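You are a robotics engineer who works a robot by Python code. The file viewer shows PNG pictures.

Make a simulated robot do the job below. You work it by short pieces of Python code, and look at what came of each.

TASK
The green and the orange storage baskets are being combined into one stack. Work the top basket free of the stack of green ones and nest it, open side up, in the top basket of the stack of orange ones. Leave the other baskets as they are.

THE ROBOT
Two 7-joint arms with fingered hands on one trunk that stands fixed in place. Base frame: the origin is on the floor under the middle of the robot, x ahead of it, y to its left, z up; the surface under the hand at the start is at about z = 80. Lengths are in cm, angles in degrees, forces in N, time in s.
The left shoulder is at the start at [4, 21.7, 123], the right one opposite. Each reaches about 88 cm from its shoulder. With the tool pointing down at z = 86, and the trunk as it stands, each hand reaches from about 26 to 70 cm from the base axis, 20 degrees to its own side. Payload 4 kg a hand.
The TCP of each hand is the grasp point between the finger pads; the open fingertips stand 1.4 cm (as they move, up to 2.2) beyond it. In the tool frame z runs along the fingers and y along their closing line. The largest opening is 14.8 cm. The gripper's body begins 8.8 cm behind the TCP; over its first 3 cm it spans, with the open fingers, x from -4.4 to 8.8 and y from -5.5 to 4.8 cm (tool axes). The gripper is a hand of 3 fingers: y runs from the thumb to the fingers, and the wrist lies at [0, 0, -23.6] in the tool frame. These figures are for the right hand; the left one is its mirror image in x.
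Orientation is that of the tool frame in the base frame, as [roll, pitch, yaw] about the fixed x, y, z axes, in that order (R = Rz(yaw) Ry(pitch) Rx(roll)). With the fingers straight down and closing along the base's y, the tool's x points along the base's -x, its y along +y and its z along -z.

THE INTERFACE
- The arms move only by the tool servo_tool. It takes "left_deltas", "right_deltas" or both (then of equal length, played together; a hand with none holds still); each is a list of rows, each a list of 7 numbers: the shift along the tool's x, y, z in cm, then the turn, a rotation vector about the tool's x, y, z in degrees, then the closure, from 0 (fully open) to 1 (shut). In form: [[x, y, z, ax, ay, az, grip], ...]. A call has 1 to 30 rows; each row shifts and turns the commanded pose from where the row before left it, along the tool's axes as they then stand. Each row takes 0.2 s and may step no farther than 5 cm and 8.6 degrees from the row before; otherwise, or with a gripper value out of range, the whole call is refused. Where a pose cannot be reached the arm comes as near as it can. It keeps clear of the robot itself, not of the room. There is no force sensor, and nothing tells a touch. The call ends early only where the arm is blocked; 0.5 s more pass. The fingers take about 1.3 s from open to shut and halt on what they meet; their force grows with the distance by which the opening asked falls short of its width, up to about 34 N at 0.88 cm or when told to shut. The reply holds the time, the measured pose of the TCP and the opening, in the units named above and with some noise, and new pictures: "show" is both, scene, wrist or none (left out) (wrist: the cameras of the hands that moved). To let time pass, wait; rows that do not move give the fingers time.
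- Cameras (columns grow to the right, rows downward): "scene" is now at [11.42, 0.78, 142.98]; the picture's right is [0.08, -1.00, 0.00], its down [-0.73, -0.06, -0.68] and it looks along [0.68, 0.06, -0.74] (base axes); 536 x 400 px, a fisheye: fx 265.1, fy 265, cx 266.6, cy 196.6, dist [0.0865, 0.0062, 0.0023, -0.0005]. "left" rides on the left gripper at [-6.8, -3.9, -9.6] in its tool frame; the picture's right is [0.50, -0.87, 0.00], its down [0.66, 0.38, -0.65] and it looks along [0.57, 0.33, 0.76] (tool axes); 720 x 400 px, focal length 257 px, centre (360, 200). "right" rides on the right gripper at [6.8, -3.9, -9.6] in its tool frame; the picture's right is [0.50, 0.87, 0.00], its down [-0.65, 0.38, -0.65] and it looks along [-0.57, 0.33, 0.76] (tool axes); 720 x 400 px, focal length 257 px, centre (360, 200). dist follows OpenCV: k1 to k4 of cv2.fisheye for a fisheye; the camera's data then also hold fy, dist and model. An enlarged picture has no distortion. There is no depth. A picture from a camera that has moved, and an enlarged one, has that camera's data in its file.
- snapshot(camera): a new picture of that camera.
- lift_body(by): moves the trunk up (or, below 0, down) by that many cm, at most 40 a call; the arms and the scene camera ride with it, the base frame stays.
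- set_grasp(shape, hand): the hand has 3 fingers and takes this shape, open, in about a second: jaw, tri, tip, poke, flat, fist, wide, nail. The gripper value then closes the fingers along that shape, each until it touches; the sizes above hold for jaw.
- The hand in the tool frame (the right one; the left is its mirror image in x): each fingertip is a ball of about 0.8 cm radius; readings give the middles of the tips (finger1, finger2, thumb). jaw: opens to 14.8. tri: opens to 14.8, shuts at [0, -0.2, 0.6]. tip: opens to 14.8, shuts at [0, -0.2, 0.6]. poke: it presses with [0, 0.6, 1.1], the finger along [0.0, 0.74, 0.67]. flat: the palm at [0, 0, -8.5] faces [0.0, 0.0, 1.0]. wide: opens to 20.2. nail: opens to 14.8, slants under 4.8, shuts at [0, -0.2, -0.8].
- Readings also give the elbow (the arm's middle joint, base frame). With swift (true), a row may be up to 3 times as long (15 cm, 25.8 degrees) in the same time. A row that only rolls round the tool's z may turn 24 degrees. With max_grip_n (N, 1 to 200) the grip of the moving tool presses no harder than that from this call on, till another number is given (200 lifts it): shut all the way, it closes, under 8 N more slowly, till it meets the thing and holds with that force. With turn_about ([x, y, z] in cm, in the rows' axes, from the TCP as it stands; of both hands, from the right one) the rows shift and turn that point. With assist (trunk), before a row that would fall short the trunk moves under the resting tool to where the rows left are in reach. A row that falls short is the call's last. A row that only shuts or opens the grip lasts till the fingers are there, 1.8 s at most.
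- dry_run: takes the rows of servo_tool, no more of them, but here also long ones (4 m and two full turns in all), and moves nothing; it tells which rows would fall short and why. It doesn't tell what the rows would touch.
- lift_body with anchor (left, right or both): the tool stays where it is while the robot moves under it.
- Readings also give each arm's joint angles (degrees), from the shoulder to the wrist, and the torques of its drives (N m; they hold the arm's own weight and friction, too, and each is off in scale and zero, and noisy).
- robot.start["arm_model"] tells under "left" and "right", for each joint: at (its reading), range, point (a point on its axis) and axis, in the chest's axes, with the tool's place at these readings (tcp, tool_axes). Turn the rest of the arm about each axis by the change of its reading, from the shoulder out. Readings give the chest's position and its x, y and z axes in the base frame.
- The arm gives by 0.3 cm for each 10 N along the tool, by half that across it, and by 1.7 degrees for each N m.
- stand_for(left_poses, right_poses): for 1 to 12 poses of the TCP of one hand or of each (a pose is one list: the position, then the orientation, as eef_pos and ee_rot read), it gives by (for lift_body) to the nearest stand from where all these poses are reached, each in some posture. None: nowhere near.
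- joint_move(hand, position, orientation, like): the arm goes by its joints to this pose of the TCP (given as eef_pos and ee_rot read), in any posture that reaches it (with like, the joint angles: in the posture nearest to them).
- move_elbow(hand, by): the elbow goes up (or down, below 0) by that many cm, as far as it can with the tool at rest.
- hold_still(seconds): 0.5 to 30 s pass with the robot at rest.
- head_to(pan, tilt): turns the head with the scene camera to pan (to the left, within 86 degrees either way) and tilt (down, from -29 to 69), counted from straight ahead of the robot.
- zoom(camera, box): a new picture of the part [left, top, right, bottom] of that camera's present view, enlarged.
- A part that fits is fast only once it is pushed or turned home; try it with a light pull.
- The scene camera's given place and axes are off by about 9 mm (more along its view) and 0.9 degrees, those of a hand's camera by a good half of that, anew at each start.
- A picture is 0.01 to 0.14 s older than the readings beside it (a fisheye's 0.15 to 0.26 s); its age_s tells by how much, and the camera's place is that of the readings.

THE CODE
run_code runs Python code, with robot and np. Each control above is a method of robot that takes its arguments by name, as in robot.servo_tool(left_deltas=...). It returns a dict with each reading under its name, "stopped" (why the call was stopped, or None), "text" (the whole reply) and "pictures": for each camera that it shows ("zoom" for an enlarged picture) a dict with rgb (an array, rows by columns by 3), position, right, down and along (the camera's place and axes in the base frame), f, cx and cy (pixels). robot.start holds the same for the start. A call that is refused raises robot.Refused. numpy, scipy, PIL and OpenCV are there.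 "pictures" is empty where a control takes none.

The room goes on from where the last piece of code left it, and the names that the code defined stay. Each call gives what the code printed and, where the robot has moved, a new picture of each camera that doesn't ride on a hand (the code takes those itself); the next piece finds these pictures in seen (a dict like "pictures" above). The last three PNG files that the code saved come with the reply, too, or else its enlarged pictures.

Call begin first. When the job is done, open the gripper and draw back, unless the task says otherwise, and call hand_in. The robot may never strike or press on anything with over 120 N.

Request:
begin()

```text
The code runs in /workdir/runs/start0.
time: 0.0
left_eef_pos: [40.03, 21.39, 121.84]
left_ee_rot: [-179.9, -0.1, -179.9]
left_finger_gap: 14.77
left_shape: jaw
left_fingertips: [[-7.06, 4.13, 0.64], [7.09, 4.07, 0.58], [-0.04, -8.11, 0.64]]
left_joint angles: [119.4, 45.0, -85.3, 110.9, -109.9, 133.2, -68.2]
left_joint torques: [13.51, -3.25, 5.43, -2.75, -0.09, -0.2, -0.04]
left_elbow: [28.03, 45.5, 137.02]
right_eef_pos: [49.94, -15.15, 127.98]
right_ee_rot: [-179.9, 0.0, -180.0]
right_finger_gap: 14.78
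right_shape: jaw
right_fingertips: [[7.07, 4.14, 0.6], [-7.08, 4.15, 0.57], [0.06, -8.2, 0.6]]
right_joint angles: [127.1, 25.8, -98.4, 77.7, -107.4, 132.2, 95.0]
right_joint torques: [16.49, -1.32, 5.45, -1.86, -0.17, -0.12, 0.08]
right_elbow: [31.66, -35.05, 143.07]
trunk travel left (down, up): [-40.0, 10.6]
chest position: [0.42, 0.03, 122.97]
chest axes: [[1.0, 0.0, -0.0044], [0.0, 1.0, -0.0004], [0.0044, 0.0004, 1.0]]
head pan, tilt: [4.7, 47.1]
at 0 s; pictures: scene
```

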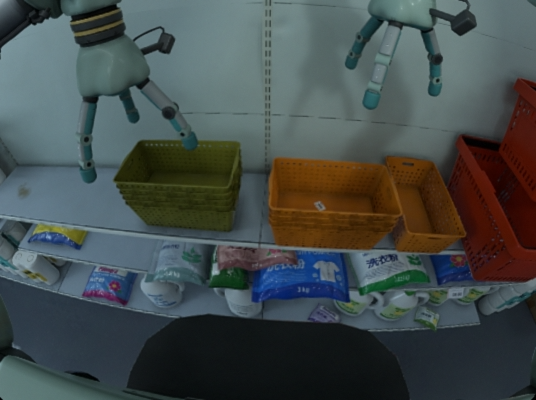

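```python
from PIL import Image
import json
print(robot.start.keys())
for k,v in robot.start.items():
    if k not in('pictures','text'): print(k,v)
p=robot.start['pictures']['scene']
print({k:v for k,v in p.items() if k!='rgb'})
z1=robot.zoom(camera='scene',box=[100,125,260,245])
z2=robot.zoom(camera='scene',box=[255,135,475,265])
print({k:v for k,v in z1['pictures']['zoom'].items() if k!='rgb'}, z1['pictures']['zoom']['rgb'].shape)
```

```text
dict_keys(['stopped', 'text', 'time', 'left_eef_pos', 'left_ee_rot', 'left_finger_gap', 'left_shape', 'left_fingertips', 'left_joint angles', 'left_joint torques', 'left_elbow', 'right_eef_pos', 'right_ee_rot', 'right_finger_gap', 'right_shape', 'right_fingertips', 'right_joint angles', 'right_joint torques', 'right_elbow', 'trunk travel left (down, up)', 'chest position', 'chest axes', 'head pan, tilt', 'pictures', 'arm_model'])
stopped None
time 0.0
left_eef_pos [40.03, 21.39, 121.84]
left_ee_rot [-179.9, -0.1, -179.9]
left_finger_gap 14.77
left_shape jaw
left_fingertips [[-7.06, 4.13, 0.64], [7.09, 4.07, 0.58], [-0.04, -8.11, 0.64]]
left_joint angles [119.4, 45.0, -85.3, 110.9, -109.9, 133.2, -68.2]
left_joint torques [13.51, -3.25, 5.43, -2.75, -0.09, -0.2, -0.04]
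left_elbow [28.03, 45.5, 137.02]
right_eef_pos [49.94, -15.15, 127.98]
right_ee_rot [-179.9, 0.0, -180.0]
right_finger_gap 14.78
right_shape jaw
right_fingertips [[7.07, 4.14, 0.6], [-7.08, 4.15, 0.57], [0.06, -8.2, 0.6]]
right_joint angles [127.1, 25.8, -98.4, 77.7, -107.4, 132.2, 95.0]
right_joint torques [16.49, -1.32, 5.45, -1.86, -0.17, -0.12, 0.08]
right_elbow [31.66, -35.05, 143.07]
trunk travel left (down, up) [-40.0, 10.6]
chest position [0.42, 0.03, 122.97]
chest axes [[1.0, 0.0, -0.0044], [0.0, 1.0, -0.0004], [0.0044, 0.0004, 1.0]]
head pan, tilt [4.7, 47.1]
arm_model {'left': {'at': [119.38, 44.96, -85.29, 110.89, -109.91, 133.24, -68.21], 'range': [[-66.0, 170.0], [-23.0, 147.0], [-147.0, 147.0], [2.0, 144.0], [-164.0, 164.0], [-164.0, 164.0], [-172.0, 172.0]], 'point': [[3.46, 14.59, 0.1], [3.46, 21.6, 0.11], [10.2, 29.34, 3.94], [27.64, 45.28, 14.16], [32.78, 38.42, 17.96], [38.72, 21.21, 23.0], [38.76, 21.2, 17.5]], 'axis': [[0.0, -1.0, -0.0004], [-0.4945, -0.0004, 0.8692], [-0.615, -0.7065, -0.3502], [0.5432, -0.0577, -0.8376], [-0.3147, 0.9109, -0.2668], [0.3161, 0.8053, 0.5016], [-0.0074, 0.0011, 1.0]], 'slides': [False, False, False, False, False, False, False], 'tcp': [38.9, 21.18, -0.56], 'tool_axes': [[-1.0, -0.0019, -0.0074], [-0.0019, 1.0, -0.0011], [0.0074, -0.0011, -1.0]]}, 'right': {'at': [127.13, 25.84, -98.41, 77.71, -107.41, 132.19, 95.02], 'range': [[-66.0, 170.0], [-23.0, 147.0], [-147.0, 147.0], [2.0, 144.0], [-164.0, 164.0], [-164.0, 164.0], [-172.0, 172.0]], 'point': [[3.46, -14.7, 0.09], [3.46, -21.71, 0.09], [11.3, -26.49, 6.07], [30.88, -34.96, 20.48], [37.8, -29.91, 24.29], [48.64, -15.23, 29.18], [48.68, -15.22, 23.68]], 'axis': [[0.0, -1.0, -0.0004], [0.6071, 0.0004, -0.7946], [0.7152, -0.4361, 0.5462], [-0.5499, 0.1312, 0.8248],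 [0.5738, 0.777, 0.2589], [-0.072, 0.8633, -0.4996], [0.0077, 0.0014, -1.0]], 'slides': [False, False, False, False, False, False, False], 'tcp': [48.82, -15.2, 5.61], 'tool_axes': [[-1.0, -0.0001, -0.0077], [-0.0001, 1.0, 0.0014], [0.0077, 0.0014, -1.0]]}}
{'position': array([ 11.42,   0.78, 142.98]), 'right': array([ 8.140e-02, -9.967e-01,  1.000e-04]), 'down': array([-0.7332, -0.06  , -0.6774]), 'along': array([ 0.6751,  0.0551, -0.7357]), 'f': 265.1, 'cx': 266.6, 'cy': 196.6, 'fy': 265.0, 'dist': array([ 0.0865,  0.0062,  0.0023, -0.0005]), 'model': 'fisheye', 'age_s': 0.181}
{'position': array([ 11.42,   0.78, 142.98]), 'right': array([ 8.140e-02, -9.967e-01,  1.000e-04]), 'down': array([-0.7332, -0.06  , -0.6774]), 'along': array([ 0.6751,  0.0551, -0.7357]), 'f': 781.8, 'cx': 555.3, 'cy': 307.4, 'age_s': 0.181} (536, 536, 3)
at 0 s; pictures: 002_zoom.png, 003_zoom.png
```

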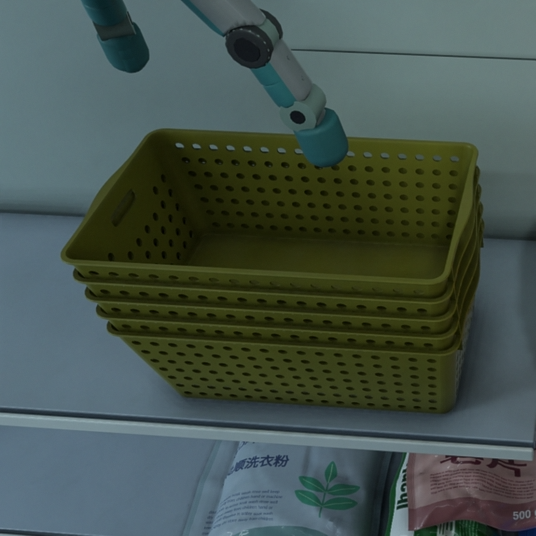

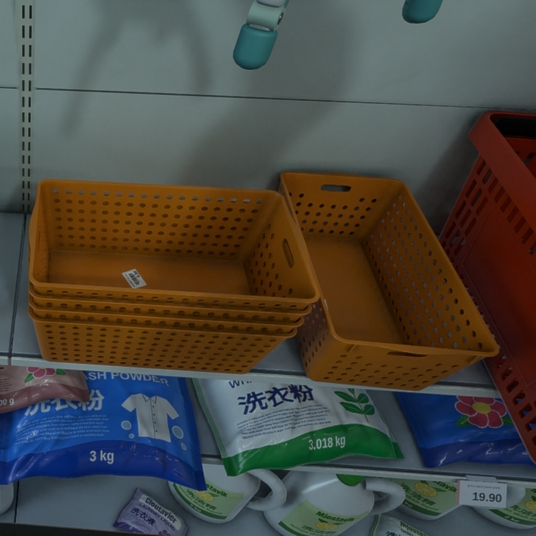

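```python
import cv2
def save(p,name,scale=1):
    im=Image.fromarray(p['rgb'])
    if scale!=1: im=im.resize((int(im.width*scale),int(im.height*scale)),Image.LANCZOS)
    im.save(name)
def meta(p): return {k:v for k,v in p.items() if k!='rgb'}
Z1=z1['pictures']['zoom'];Z2=z2['pictures']['zoom']
print(meta(Z2))
L0=robot.snapshot(camera='left')['pictures']['left']
R0=robot.snapshot(camera='right')['pictures']['right']
print(meta(L0));print(meta(R0))
save(L0,'L0.png',2);save(R0,'R0.png',2)
```

```text
{'position': array([ 11.42,   0.78, 142.98]), 'right': array([ 8.140e-02, -9.967e-01,  1.000e-04]), 'down': array([-0.7332, -0.06  , -0.6774]), 'along': array([ 0.6751,  0.0551, -0.7357]), 'f': 540.7, 'cx': 23.9, 'cy': 259.2, 'age_s': 0.181}
{'position': array([ 46.71,  17.48, 131.48]), 'right': array([-0.4983, -0.867 ,  0.0021]), 'down': array([-0.6557,  0.3784,  0.6533]), 'along': array([-0.5673,  0.3242, -0.7571]), 'f': 257.4, 'cx': 360.0, 'cy': 200.0, 'age_s': 0.045}
{'position': array([ 43.18, -19.03, 137.64]), 'right': array([-5.002e-01,  8.660e-01,  7.000e-04]), 'down': array([0.6554, 0.378 , 0.6539]), 'along': array([ 0.566 ,  0.3275, -0.7566]), 'f': 257.4, 'cx': 360.0, 'cy': 200.0, 'age_s': 0.026}
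at 0 s; pictures: L0.png, R0.png
```

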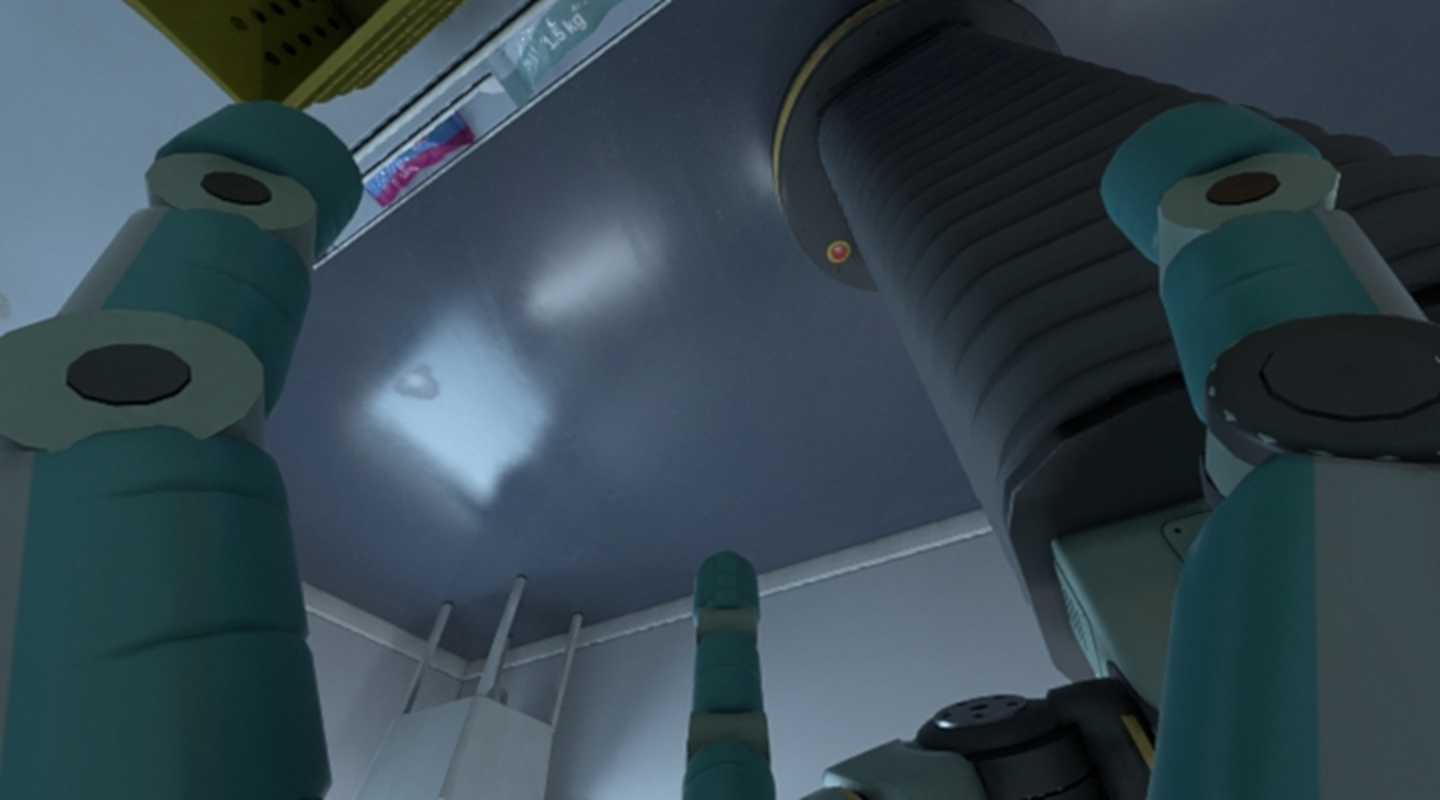

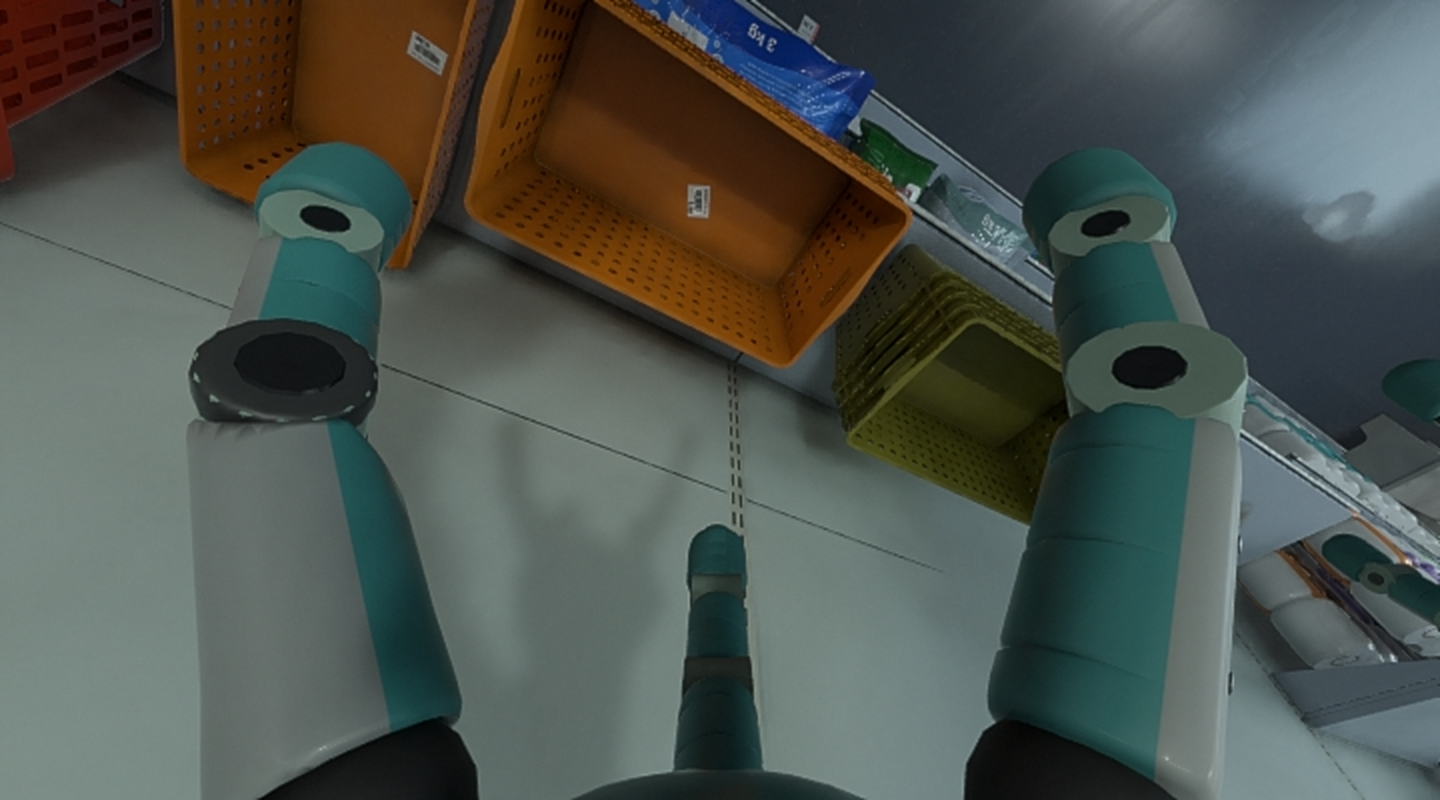

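```python
def ray(p,u,v):
    if p.get('model')=='fisheye':
        K=np.array([[p['f'],0,p['cx']],[0,p['fy'],p['cy']],[0,0,1.]])
        x,y=cv2.fisheye.undistortPoints(np.array([[[u,v]]],float),K,np.array(p['dist'],float))[0,0]
    else:
        x=(u-p['cx'])/p['f'];y=(v-p['cy'])/p['f']
    d=np.array(p['along'])+x*np.array(p['right'])+y*np.array(p['down'])
    return np.array(p['position'],float),d/np.linalg.norm(d)
def tri(*obs):
    A=np.zeros((3,3));b=np.zeros(3);rs=[ray(*o) for o in obs]
    for o,d in rs:
        M=np.eye(3)-np.outer(d,d);A+=M;b+=M@o
    X=np.linalg.solve(A,b)
    return X.round(2),[round(float(np.linalg.norm(np.cross(X-o,d))),2) for o,d in rs]
def onz(p,u,v,z):
    o,d=ray(p,u,v);return (o+d*(z-o[2])/d[2]).round(2)
def proj(p,X):
    X=np.atleast_2d(np.array(X,float))-np.array(p['position'])
    c=np.stack([X@np.array(p['right']),X@np.array(p['down']),X@np.array(p['along'])],1)
    if p.get('model')=='fisheye':
        r=np.hypot(c[:,0],c[:,1]);th=np.arctan2(r,c[:,2]);k=p['dist']
        td=th*(1+k[0]*th**2+k[1]*th**4+k[2]*th**6+k[3]*th**8)
        return np.stack([p['cx']+p['f']*td*c[:,0]/r,p['cy']+p['fy']*td*c[:,1]/r],1)
    return np.stack([p['cx']+p['f']*c[:,0]/c[:,2],p['cy']+p['f']*c[:,1]/c[:,2]],1)
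print('O BL',tri((Z2,40,181),(R0,785/2,367/2)))
print('O BR',tri((Z2,280,193),(R0,466/2,210/2)))
print('O FL',tri((Z2,29,283),(R0,912/2,210/2)))
print('O label',tri((Z2,134,278),(R0,698/2,201/2)))
print('G BR',tri((Z1,477,146),(R0,848/2,443/2)))
print('G FR',tri((Z1,447,284),(R0,970/2,317/2)))
for z in (96,98,100):
    print(z,[onz(Z1,*q,z) for q in [(153,129),(477,146),(447,284),(62,257)]])
for z in (92,94,96):
    print(z,[onz(Z2,*q,z) for q in [(40,181),(280,193),(320,298),(29,283)]])
print([onz(Z1,*q,80) for q in [(185,397),(447,412),(0,410),(536,447),(0,212),(536,240)]])
```

```text
O BL (array([67.34,  2.77, 96.78]), [0.71, 0.71])
O BR (array([ 66.13, -27.9 ,  98.18]), [0.7, 0.7])
O FL (array([49.28,  2.66, 97.02]), [0.91, 0.91])
O label (array([ 60.67, -11.02,  86.19]), [0.77, 0.77])
G BR (array([70.58, 12.69, 99.46]), [0.42, 0.42])
G FR (array([53.26, 12.45, 98.81]), [0.46, 0.46])
96 [array([76.13, 47.8 , 96.  ]), array([75.94, 13.97, 96.  ]), array([56.45, 13.58, 96.  ]), array([56.97, 47.47, 96.  ])]
98 [array([73.38, 45.8 , 98.  ]), array([73.19, 13.41, 98.  ]), array([54.53, 13.04, 98.  ]), array([55.03, 45.49, 98.  ])]
100 [array([ 70.62,  43.8 , 100.  ]), array([ 70.45,  12.85, 100.  ]), array([ 52.62,  12.49, 100.  ]), array([ 53.09,  43.5 , 100.  ])]
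92 [array([74.06,  3.51, 92.  ]), array([ 74.17, -31.21,  92.  ]), array([ 54.78, -31.4 ,  92.  ]), array([54.28,  3.65, 92.  ])]
94 [array([71.6,  3.4, 94. ]), array([ 71.71, -29.96,  94.  ]), array([ 53.08, -30.14,  94.  ]), array([52.6 ,  3.53, 94.  ])]
96 [array([69.14,  3.29, 96.  ]), array([ 69.25, -28.7 ,  96.  ]), array([ 51.38, -28.87,  96.  ]), array([50.92,  3.42, 96.  ])]
[array([54.2 , 41.07, 80.  ]), array([54.54, 14.89, 80.  ]), array([51.21, 58.45, 80.  ]), array([51.28,  5.85, 80.  ]), array([79.57, 75.07, 80.  ]), array([79.89,  8.67, 80.  ])]
at 0 s; pictures: none, as the robot has not moved
```

```python
za=robot.zoom(camera='scene',box=[195,160,255,220])['pictures']['zoom']
zb=robot.zoom(camera='scene',box=[108,150,168,215])['pictures']['zoom']
zc=robot.zoom(camera='right',box=[405,110,525,230])['pictures']['zoom']
save(za,'za.png',1.6);save(zb,'zb.png',1.6);save(zc,'zc.png',1.4)
```

```text
at 0 s; pictures: za.png, zb.png, zc.png
```

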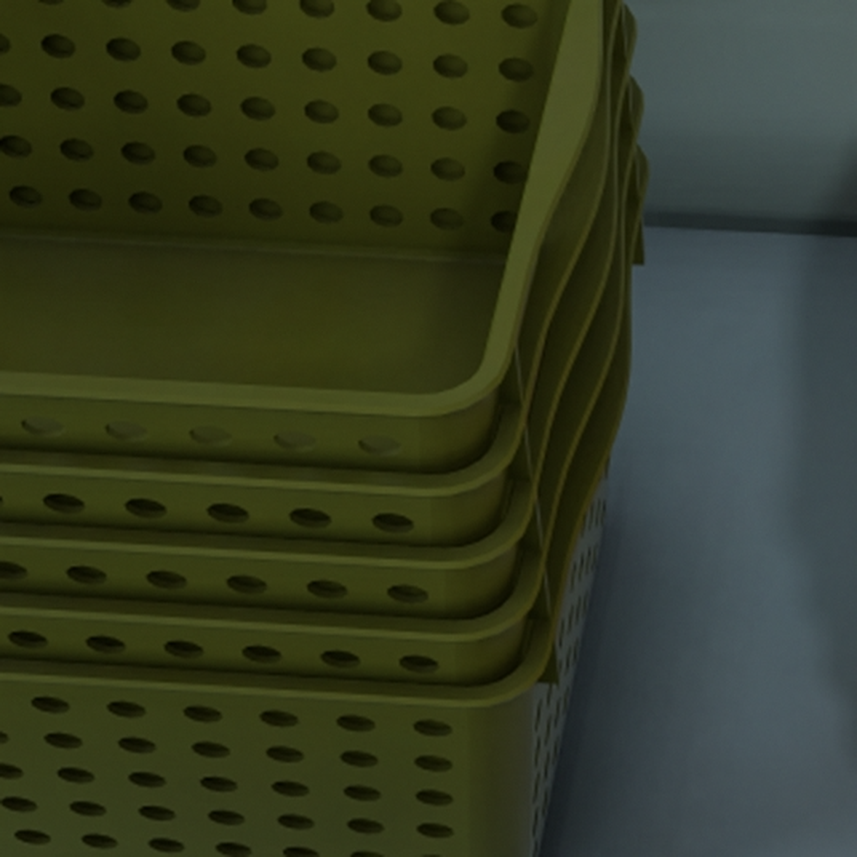

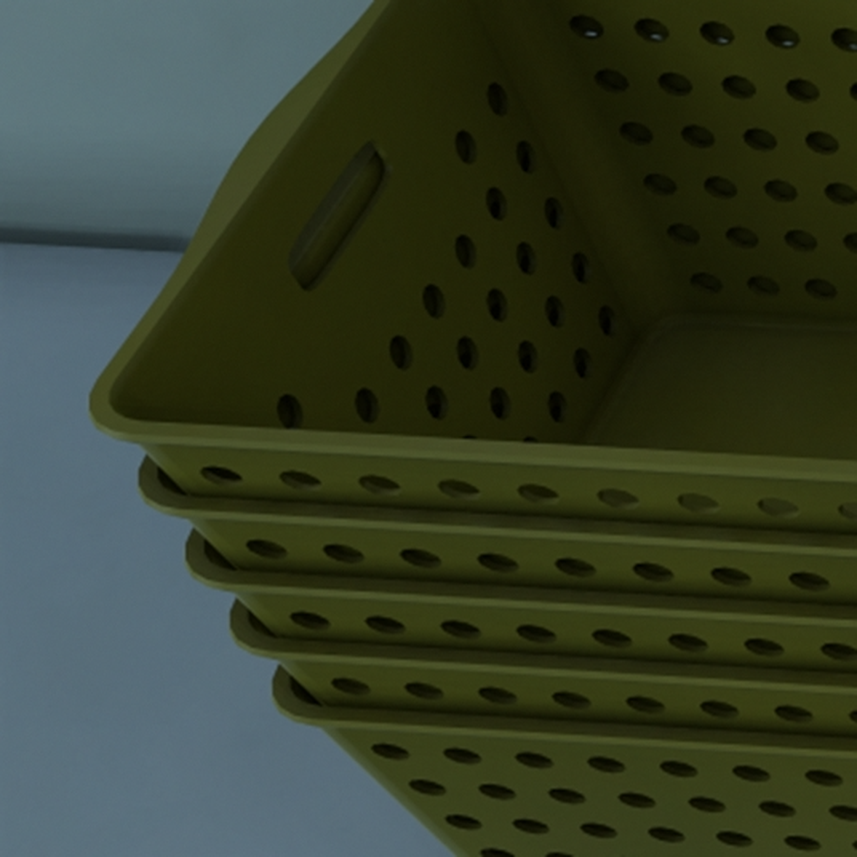

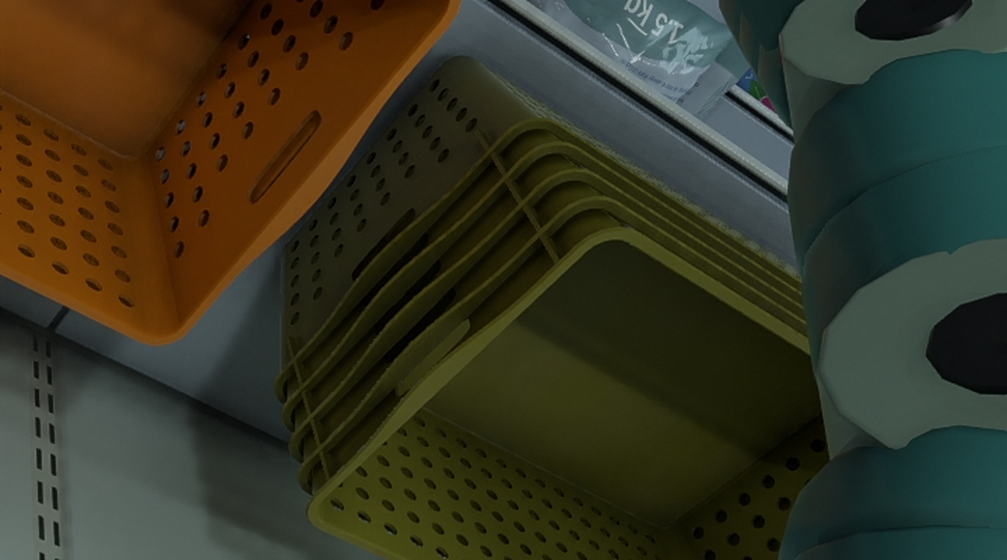

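```python
from scipy.spatial.transform import Rotation as Rot, Slerp
S=dict(robot.start)
grip={'left':0.,'right':0.}
def upd(r):
    for k,v in r.items():
        if k not in('pictures',): S[k]=v
    if r.get('stopped'): print('STOPPED',r['stopped'])
    return r
def Rm(rpy): return Rot.from_euler('xyz',rpy,degrees=True)
def pose(h): return np.array(S[h+'_eef_pos'],float),Rm(S[h+'_ee_rot'])
def down(yaw): return Rm([180,0,yaw])
def mkrows(p0,R0_,p1,R1,g,n):
    rows=[];rv=(R1*R0_.inv()).as_rotvec()
    p=p0;R=R0_
    for i in range(1,n+1):
        pn=p0+(p1-p0)*i/n;Rn=Rot.from_rotvec(rv*i/n)*R0_
        rows.append([*R.inv().apply(pn-p),*(R.inv()*Rn).as_rotvec(degrees=True),g])
        p,R=pn,Rn
    return [[float(x) for x in r] for r in rows]
def plan(step=3,astep=7,**t):
    n=1;T={}
    for h,(p1,R1) in t.items():
        p0,R0_=pose(h)
        p1=p0 if p1 is None else np.array(p1,float);R1=R0_ if R1 is None else R1
        T[h]=(p0,R0_,p1,R1)
        n=max(n,int(np.ceil(np.linalg.norm(p1-p0)/step)),int(np.ceil(np.degrees((R1*R0_.inv()).magnitude())/astep)))
    return {h+'_deltas':mkrows(*T[h],grip[h],n) for h in T}
def play(d,**kw):
    n=len(next(iter(d.values())))
    for i in range(0,n,30):
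        r=upd(robot.servo_tool(**{k:v[i:i+30] for k,v in d.items()},**kw))
        if r.get('stopped'): break
    return r
def st(hs=('left','right')):
    for h in hs:
        print(h,S[h+'_eef_pos'],S[h+'_ee_rot'],'gap',S[h+'_finger_gap'],'q',S[h+'_joint angles'],'elb',S[h+'_elbow'])
def go(step=3,astep=7,**t):
    r=play(plan(step,astep,**t));st(t.keys());return r
def snap(c): return robot.snapshot(camera=c)['pictures'][c]
def zoom(c,box): return robot.zoom(camera=c,box=[int(b) for b in box])['pictures']['zoom']
d=plan(left=([45,28,122],down(-90)))
print(robot.dry_run(**d)['text'])
go(left=([45,28,122],down(-90)))
go(left=([50,36,120],down(0)))
L1=snap('left');save(L1,'L1.png',2);print(meta(L1))
```

```text
every row is in reach
left fingertips at the last pose, as now bent (base frame): [[40.7, 34.9, 121.5], [40.7, 20.7, 121.5], [53.0, 27.9, 121.5]]
left [44.74, 27.87, 122.15] [179.9, -0.1, -90.0] gap 14.77 q [116.9, 48.9, -85.6, 99.1, -124.1, 143.6, -1.4] elb [27.19, 47.01, 134.69]
left [50.14, 35.95, 119.9] [179.8, 0.2, 0.0] gap 14.77 q [115.1, 51.6, -90.5, 84.3, -131.7, 142.6, 69.2] elb [26.67, 48.07, 133.69]
{'position': array([ 43.2 ,  40.  , 129.57]), 'right': array([ 0.5026,  0.8645, -0.0051]), 'down': array([ 0.6562, -0.3775,  0.6533]), 'along': array([ 0.5628, -0.3317, -0.7571]), 'f': 257.4, 'cx': 360.0, 'cy': 200.0, 'age_s': 0.045}
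at 7 s; pictures: scene, L1.png
```

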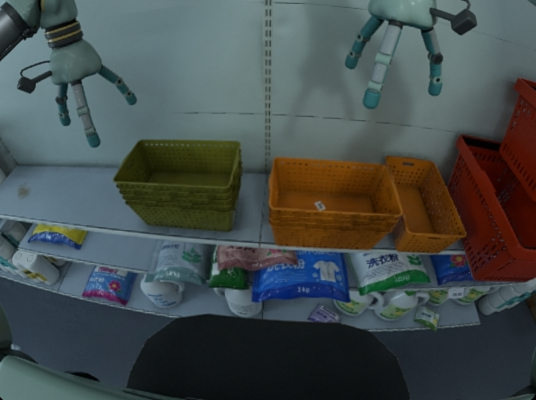

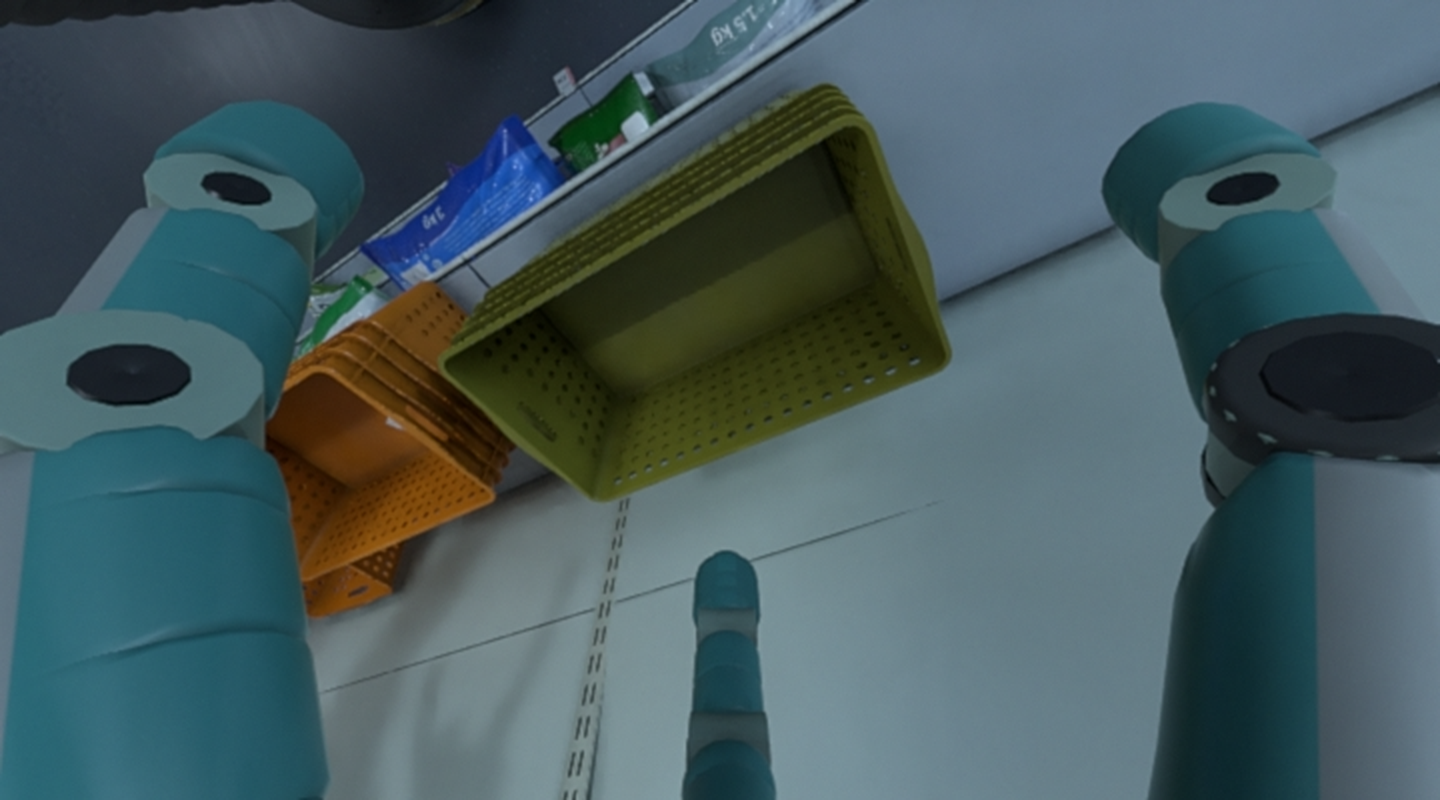

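```python
V=[]
def addview(c):
    r=robot.snapshot(camera=c);p=r['pictures'][c];p['cam']=c;V.append(p);return p
R0['cam']='right';L1['cam']='left';V+= [R0,L1]
go(left=([44,38,112],down(0)),right=([46,-6,116],down(180)))
addview('left');addview('right')
go(left=([58,40,114],down(0)),right=([56,-20,114],down(180)))
addview('left');addview('right')
go(left=([50,24,116],down(-35)),right=([48,-22,112],down(180)))
addview('left');addview('right')
Image.fromarray(np.vstack([np.hstack([V[i]['rgb'],V[i+1]['rgb']]) for i in (2,4,6)])).save('m.png')
```

```text
left [43.75, 38.09, 112.06] [-179.6, -0.4, 0.0] gap 14.77 q [103.9, 65.0, -83.7, 105.4, -130.2, 135.1, 81.6] elb [21.59, 53.31, 127.38]
right [45.97, -5.9, 116.09] [-179.8, 0.0, -180.0] gap 14.78 q [111.0, 21.5, -88.2, 97.4, -109.9, 119.1, 127.0] elb [36.77, -32.1, 135.14]
left [58.11, 39.93, 114.04] [179.9, 0.1, -0.2] gap 14.77 q [106.7, 44.5, -91.8, 61.6, -132.1, 131.3, 59.6] elb [31.03, 45.18, 131.15]
right [55.88, -20.22, 113.85] [179.6, -0.3, 180.0] gap 14.78 q [111.1, 32.3, -98.9, 79.9, -112.0, 117.1, 97.8] elb [34.48, -38.68, 134.32]
left [50.23, 24.03, 116.02] [179.9, 0.3, -34.7] gap 14.77 q [107.8, 42.0, -85.9, 93.7, -124.2, 132.8, 60.4] elb [31.71, 43.7, 132.13]
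right [48.04, -22.07, 112.05] [-179.8, 0.0, 180.0] gap 14.78 q [110.7, 42.9, -95.7, 102.9, -112.7, 116.5, 111.0] elb [31.11, -44.13, 132.73]
at 14 s; pictures: scene, m.png
```

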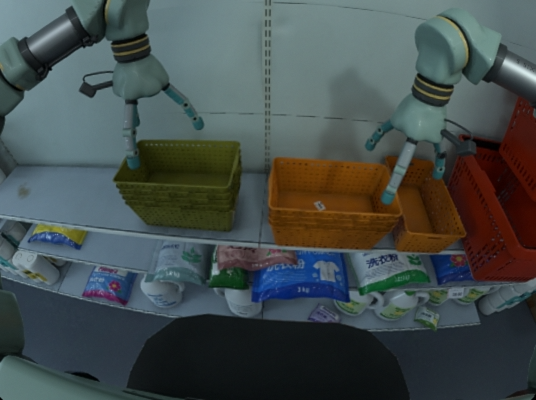

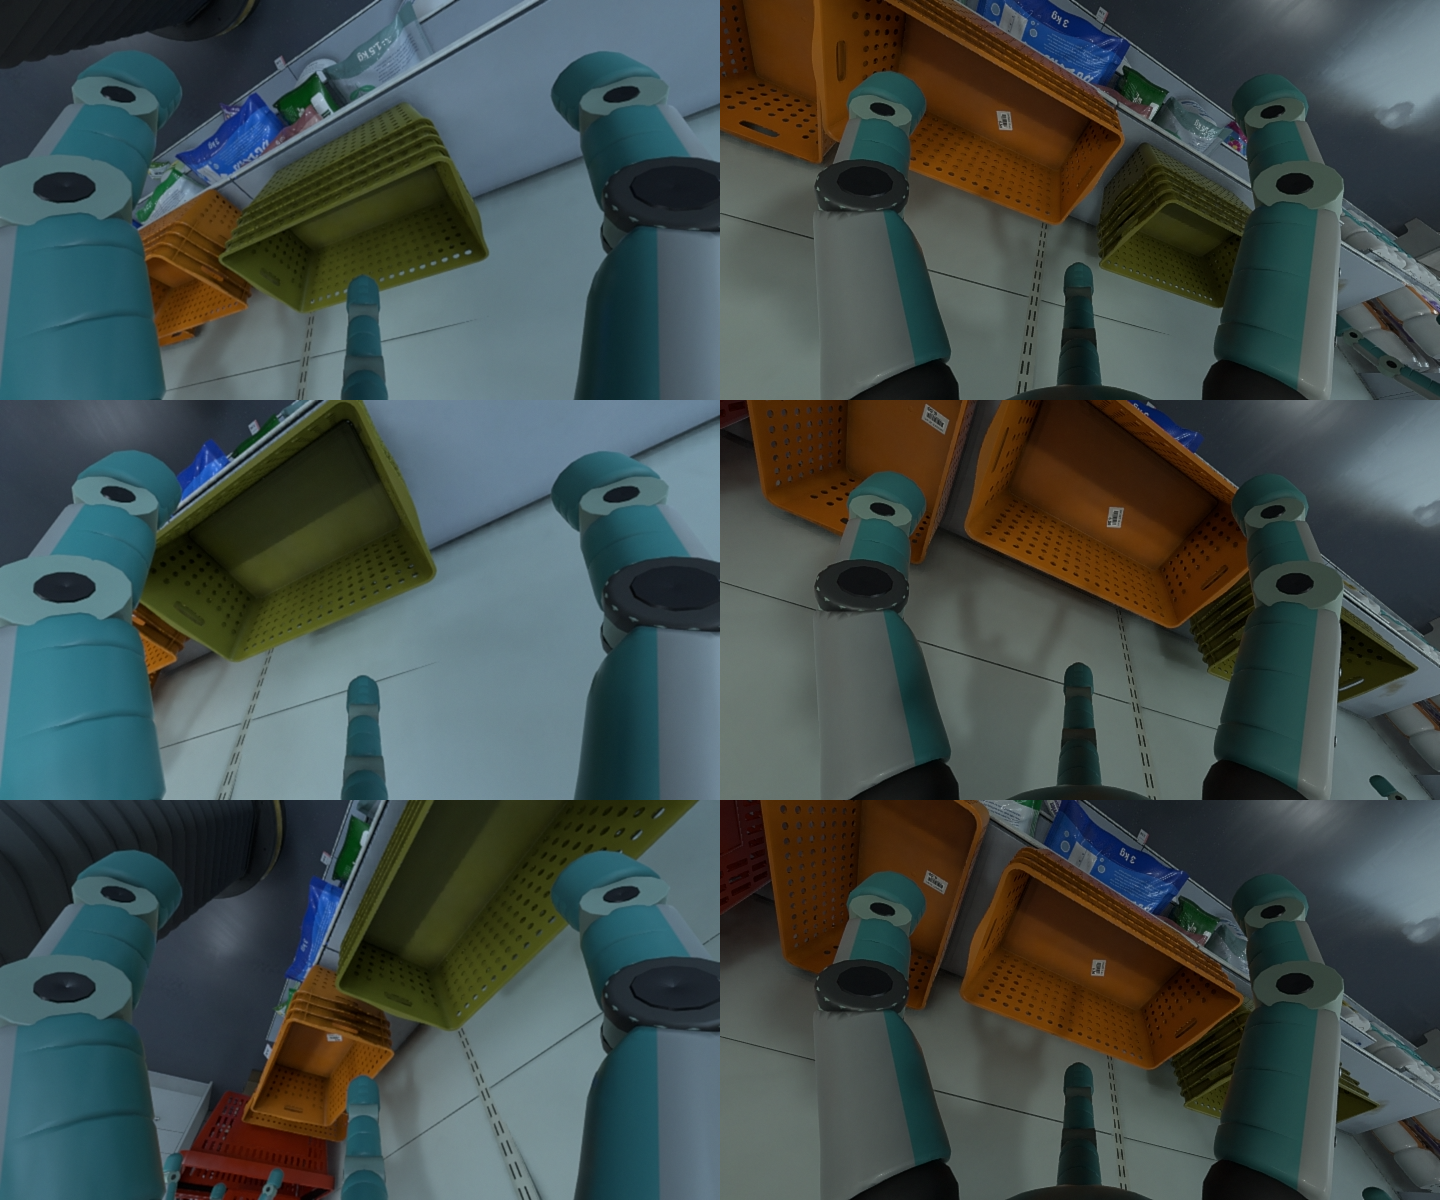

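```python
from scipy.optimize import least_squares
Z1['cam']='scene';Z2['cam']='scene'
VV=V+[Z1,Z2]
def corr(p,c):
    B=np.stack([p['right'],p['down'],p['along']],1).astype(float)
    B2=B@Rot.from_rotvec(np.radians(c[3:6])).as_matrix()
    q=dict(p);q['position']=np.array(p['position'])+B@c[:3];q['right'],q['down'],q['along']=B2.T
    return q
obs=[(0,'O','BL',785/2,367/2),(0,'O','BR',466/2,210/2),(0,'O','FL',912/2,210/2),(0,'G','BR',848/2,443/2),(0,'G','FR',970/2,317/2),
(1,'G','FR',441/2,363/2),(1,'G','BR',597/2,250),(1,'G','BL',475,180),(1,'G','FL',431,58.5),(1,'O','BL',247,248.5),(1,'O','FL',163.5,183),
(2,'G','FR',220,262),(2,'G','BR',302,312),(2,'G','BL',488,258),(2,'G','FL',445,153),(2,'O','BL',248,302),
(3,'O','BL',340,223),(3,'O','FL',403,139),(3,'G','BR',381,263),(3,'G','FR',452,201),(3,'G','BL',500,306),
(4,'G','BR',234,260),(4,'G','BL',435,176),(5,'O','BR',245,130),(5,'O','BL',455,227),(5,'G','BL',696,268),
(6,'G','FR',337,185),(6,'G','BR',455,230),(6,'O','BL',393,252),(6,'O','FL',293,214),(6,'O','FR',245,317),
(7,'O','BR',241,193),(7,'O','BL',440,268),(7,'O','FL',522,200),(7,'O','FR',292,66),
(8,'G','BL',153,129),(8,'G','BR',476,147),(8,'G','FR',445,282),(8,'G','FL',62,258),
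(9,'O','BL',40,181),(9,'O','BR',280,193),(9,'O','FR',320,299),(9,'O','FL',30,283)]
CI={'left':0,'right':1,'scene':2}
def bask(x,b): return x[0:4] if b=='G' else x[4:8]
def tow(bp,pts):
    pts=np.atleast_2d(pts);return Rot.from_euler('z',bp[3],degrees=True).apply(pts)+bp[:3]
def res(x):
    r=[]
    for i,b,c,u,v in obs:
        p=corr(VV[i],x[10+6*CI[VV[i]['cam']]:][:6])
        X=tow(bask(x,b),[(1 if c[0]=='B' else -1)*x[8]/2,(1 if c[1]=='L' else -1)*x[9]/2,0])
        r+=list((proj(p,X)[0]-[u,v])/(1.5 if i<8 else 2.5))
    r+=list(x[10:]/np.array([.3,.3,.3,.3,.3,.3]*2+[.5,.5,.8,.5,.5,.5]))
    return np.array(r)
x0=np.r_[62,28,99.5,0,58,-12,97,0,17.5,31,np.zeros(18)]
f=least_squares(res,x0,loss='soft_l1');X0=f.x
print(X0[:10].round(2),X0[10:].reshape(3,6).round(2),np.abs(f.fun).max(),np.std(f.fun))
```

```text
[ 61.15  27.29 100.01   0.28  57.65 -12.85  97.86  -0.51  17.06  30.35] [[ 0.05 -0.01  1.57  0.32 -0.02 -0.33]
 [ 0.2   0.23 -0.22 -0.4   0.15  0.31]
 [ 0.29  0.09  0.05 -0.25  0.29  0.08]] 68.0017699912349 7.326218178877472
at 14 s; pictures: none, as the robot has not moved
```

```python
rr=f.fun[:2*len(obs)].reshape(-1,2)
for o,e in zip(obs,rr):
    if np.abs(e).max()>2.5: print(o,e.round(1))
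obs=[o for o,e in zip(obs,rr) if np.abs(e).max()<8]
f=least_squares(res,X0,loss='soft_l1');X0=f.x
print(X0[:10].round(2),X0[10:].reshape(3,6).round(2),np.abs(f.fun).max(),np.std(f.fun))
def outline(W,L,r,tab=0.8,th=4.5,n=1):
    pts=[]
    for sx,sy,a0 in [(1,1,0),(-1,1,90),(-1,-1,180),(1,-1,270)]:
        for a in np.linspace(a0,a0+90,5):
            pts.append([sx*(W/2-r)+r*np.cos(np.radians(a)),sy*(L/2-r)+r*np.sin(np.radians(a)),0])
        if a0 in(0,180):
            for t in np.linspace(1,-1,15)[1:-1]:
                xx=sx*t*(W/2-r)
                pts.append([xx,sy*(L/2+(tab*0.5*(1+np.cos(np.pi*xx/th)) if abs(xx)<th else 0)),0])
        else:
            for t in np.linspace(1,-1,25)[1:-1]:
                pts.append([sx*W/2,sy*t*(L/2-r),0])
    return np.array(pts)
def draw(p,curves,scale=2,box=None,gain=1.5,closed=True):
    im=cv2.resize(np.clip(p['rgb'].astype(float)*gain,0,255).astype(np.uint8),None,fx=scale,fy=scale,interpolation=cv2.INTER_CUBIC)
    for c in curves:
        uv=(proj(p,c)+0.5)*scale-0.5
        if len(uv)==1: cv2.circle(im,tuple(int(a) for a in uv[0]),3,(255,0,255),-1)
        else: cv2.polylines(im,[(uv*16).astype(np.int32)],closed,(255,0,255),1,cv2.LINE_AA,4)
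    if box: im=im[int(box[1]*scale):int(box[3]*scale),int(box[0]*scale):int(box[2]*scale)]
    return im
CC={c:X0[10+6*i:][:6] for c,i in CI.items()}
def cp(p): return corr(p,CC[p['cam']])
ol=outline(X0[8]+0.8,X0[9]+0.8,1.4)
cur=[tow(X0[:4],ol),tow(X0[4:8],ol)]
Image.fromarray(draw(cp(V[1]),cur,3,[120,20,520,300])).save('a.png')
Image.fromarray(draw(cp(V[3]),cur,3,[150,20,550,320])).save('b.png')
Image.fromarray(draw(cp(Z1),cur,2)).save('c.png')
```

```text
(5, 'G', 'BL', 696, 268) [-68.  28.]
(6, 'O', 'FR', 245, 317) [ 4.3 -5.5]
(7, 'O', 'BL', 440, 268) [-5.2  0. ]
[ 6.121e+01  2.725e+01  9.991e+01  7.000e-02  5.765e+01 -1.294e+01
  9.776e+01 -3.900e-01  1.712e+01  3.040e+01] [[ 0.07  0.01  1.61  0.37 -0.06 -0.23]
 [ 0.11  0.16 -0.27 -0.38  0.23  0.08]
 [ 0.29  0.11  0.05 -0.29  0.34  0.14]] 5.560529122509176 1.3485008092414925
at 14 s; pictures: a.png, b.png, c.png
```

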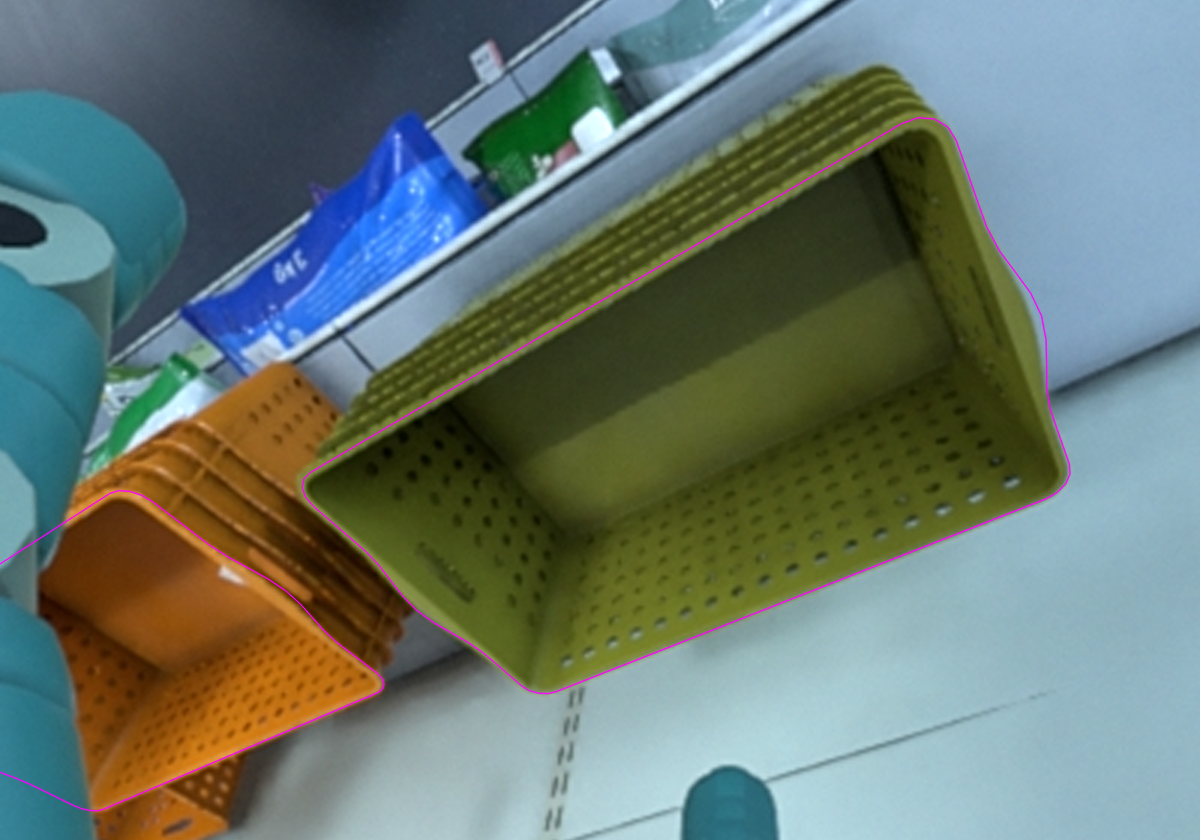

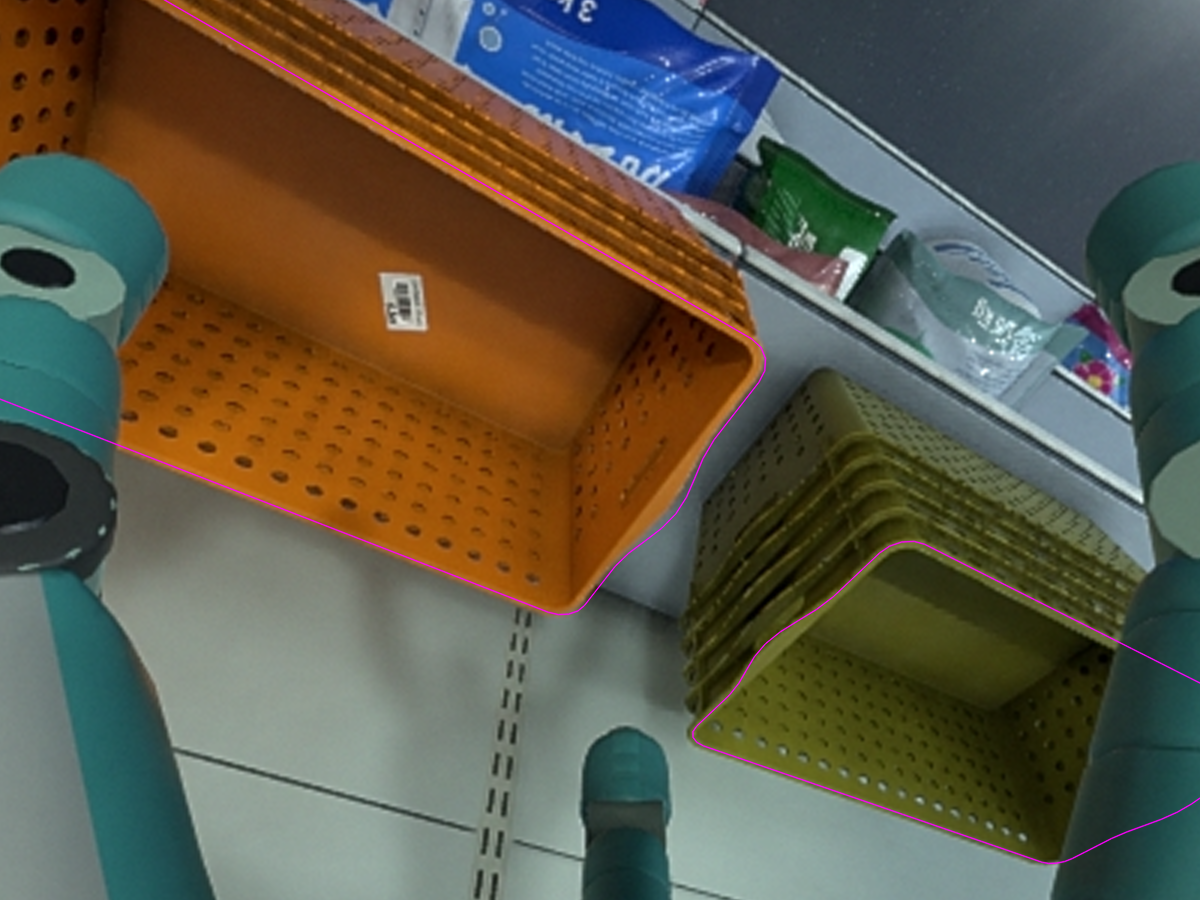

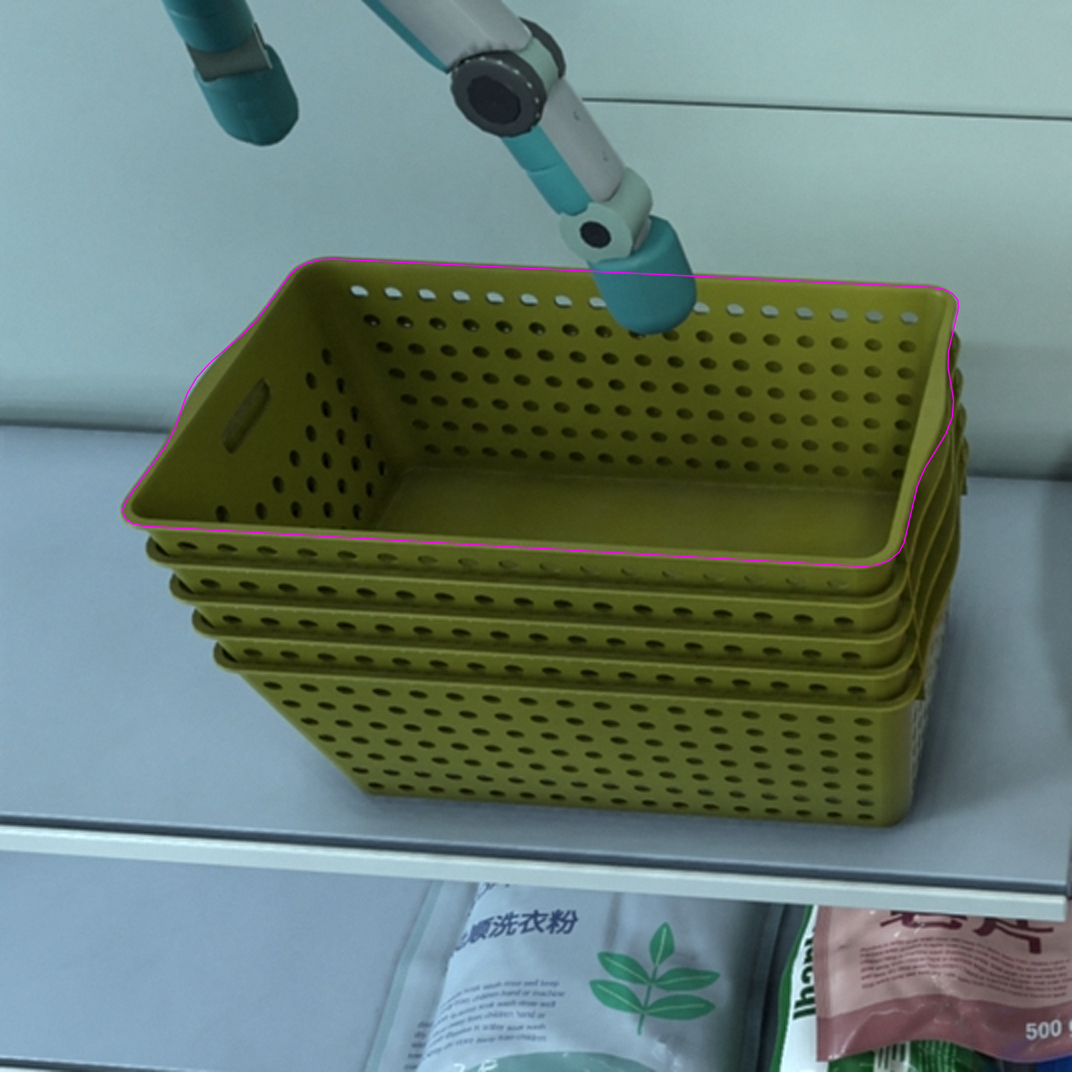

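```python
np.set_printoptions(suppress=True,linewidth=160)
def tips(h,SS=None):
    SS=SS or S
    return Rm(SS[h+'_ee_rot']).apply(np.array(SS[h+'_fingertips'],float))+np.array(SS[h+'_eef_pos'])
def ball(p,X,r=0.8):
    d=X-np.array(p['position']);d/=np.linalg.norm(d);a=np.cross(d,[0.1,0.2,1]);a/=np.linalg.norm(a);b=np.cross(d,a)
    t=np.linspace(0,2*np.pi,24)[:,None];return X+r*(a*np.cos(t)+b*np.sin(t))
def zoom(c,box):
    p=robot.zoom(camera=c,box=[int(b) for b in box])['pictures']['zoom'];p['cam']=c;return p
def snap(c):
    p=robot.snapshot(camera=c)['pictures'][c];p['cam']=c;return p
zl=zoom('scene',[110,95,210,195]);zr=zoom('scene',[355,115,455,215])
a=draw(cp(zl),[ball(cp(zl),t) for t in tips('left')],1.4);b=draw(cp(zr),[ball(cp(zr),t) for t in tips('right')],1.4)
Image.fromarray(np.hstack([a,b])).save('a.png')
Image.fromarray(draw(cp(V[6]),[ball(cp(V[6]),t) for t in tips('left')],2)).save('b.png')
Image.fromarray(draw(cp(V[7]),[ball(cp(V[7]),t) for t in tips('right')],2)).save('c.png')
```

```text
at 14 s; pictures: a.png, b.png, c.png
```

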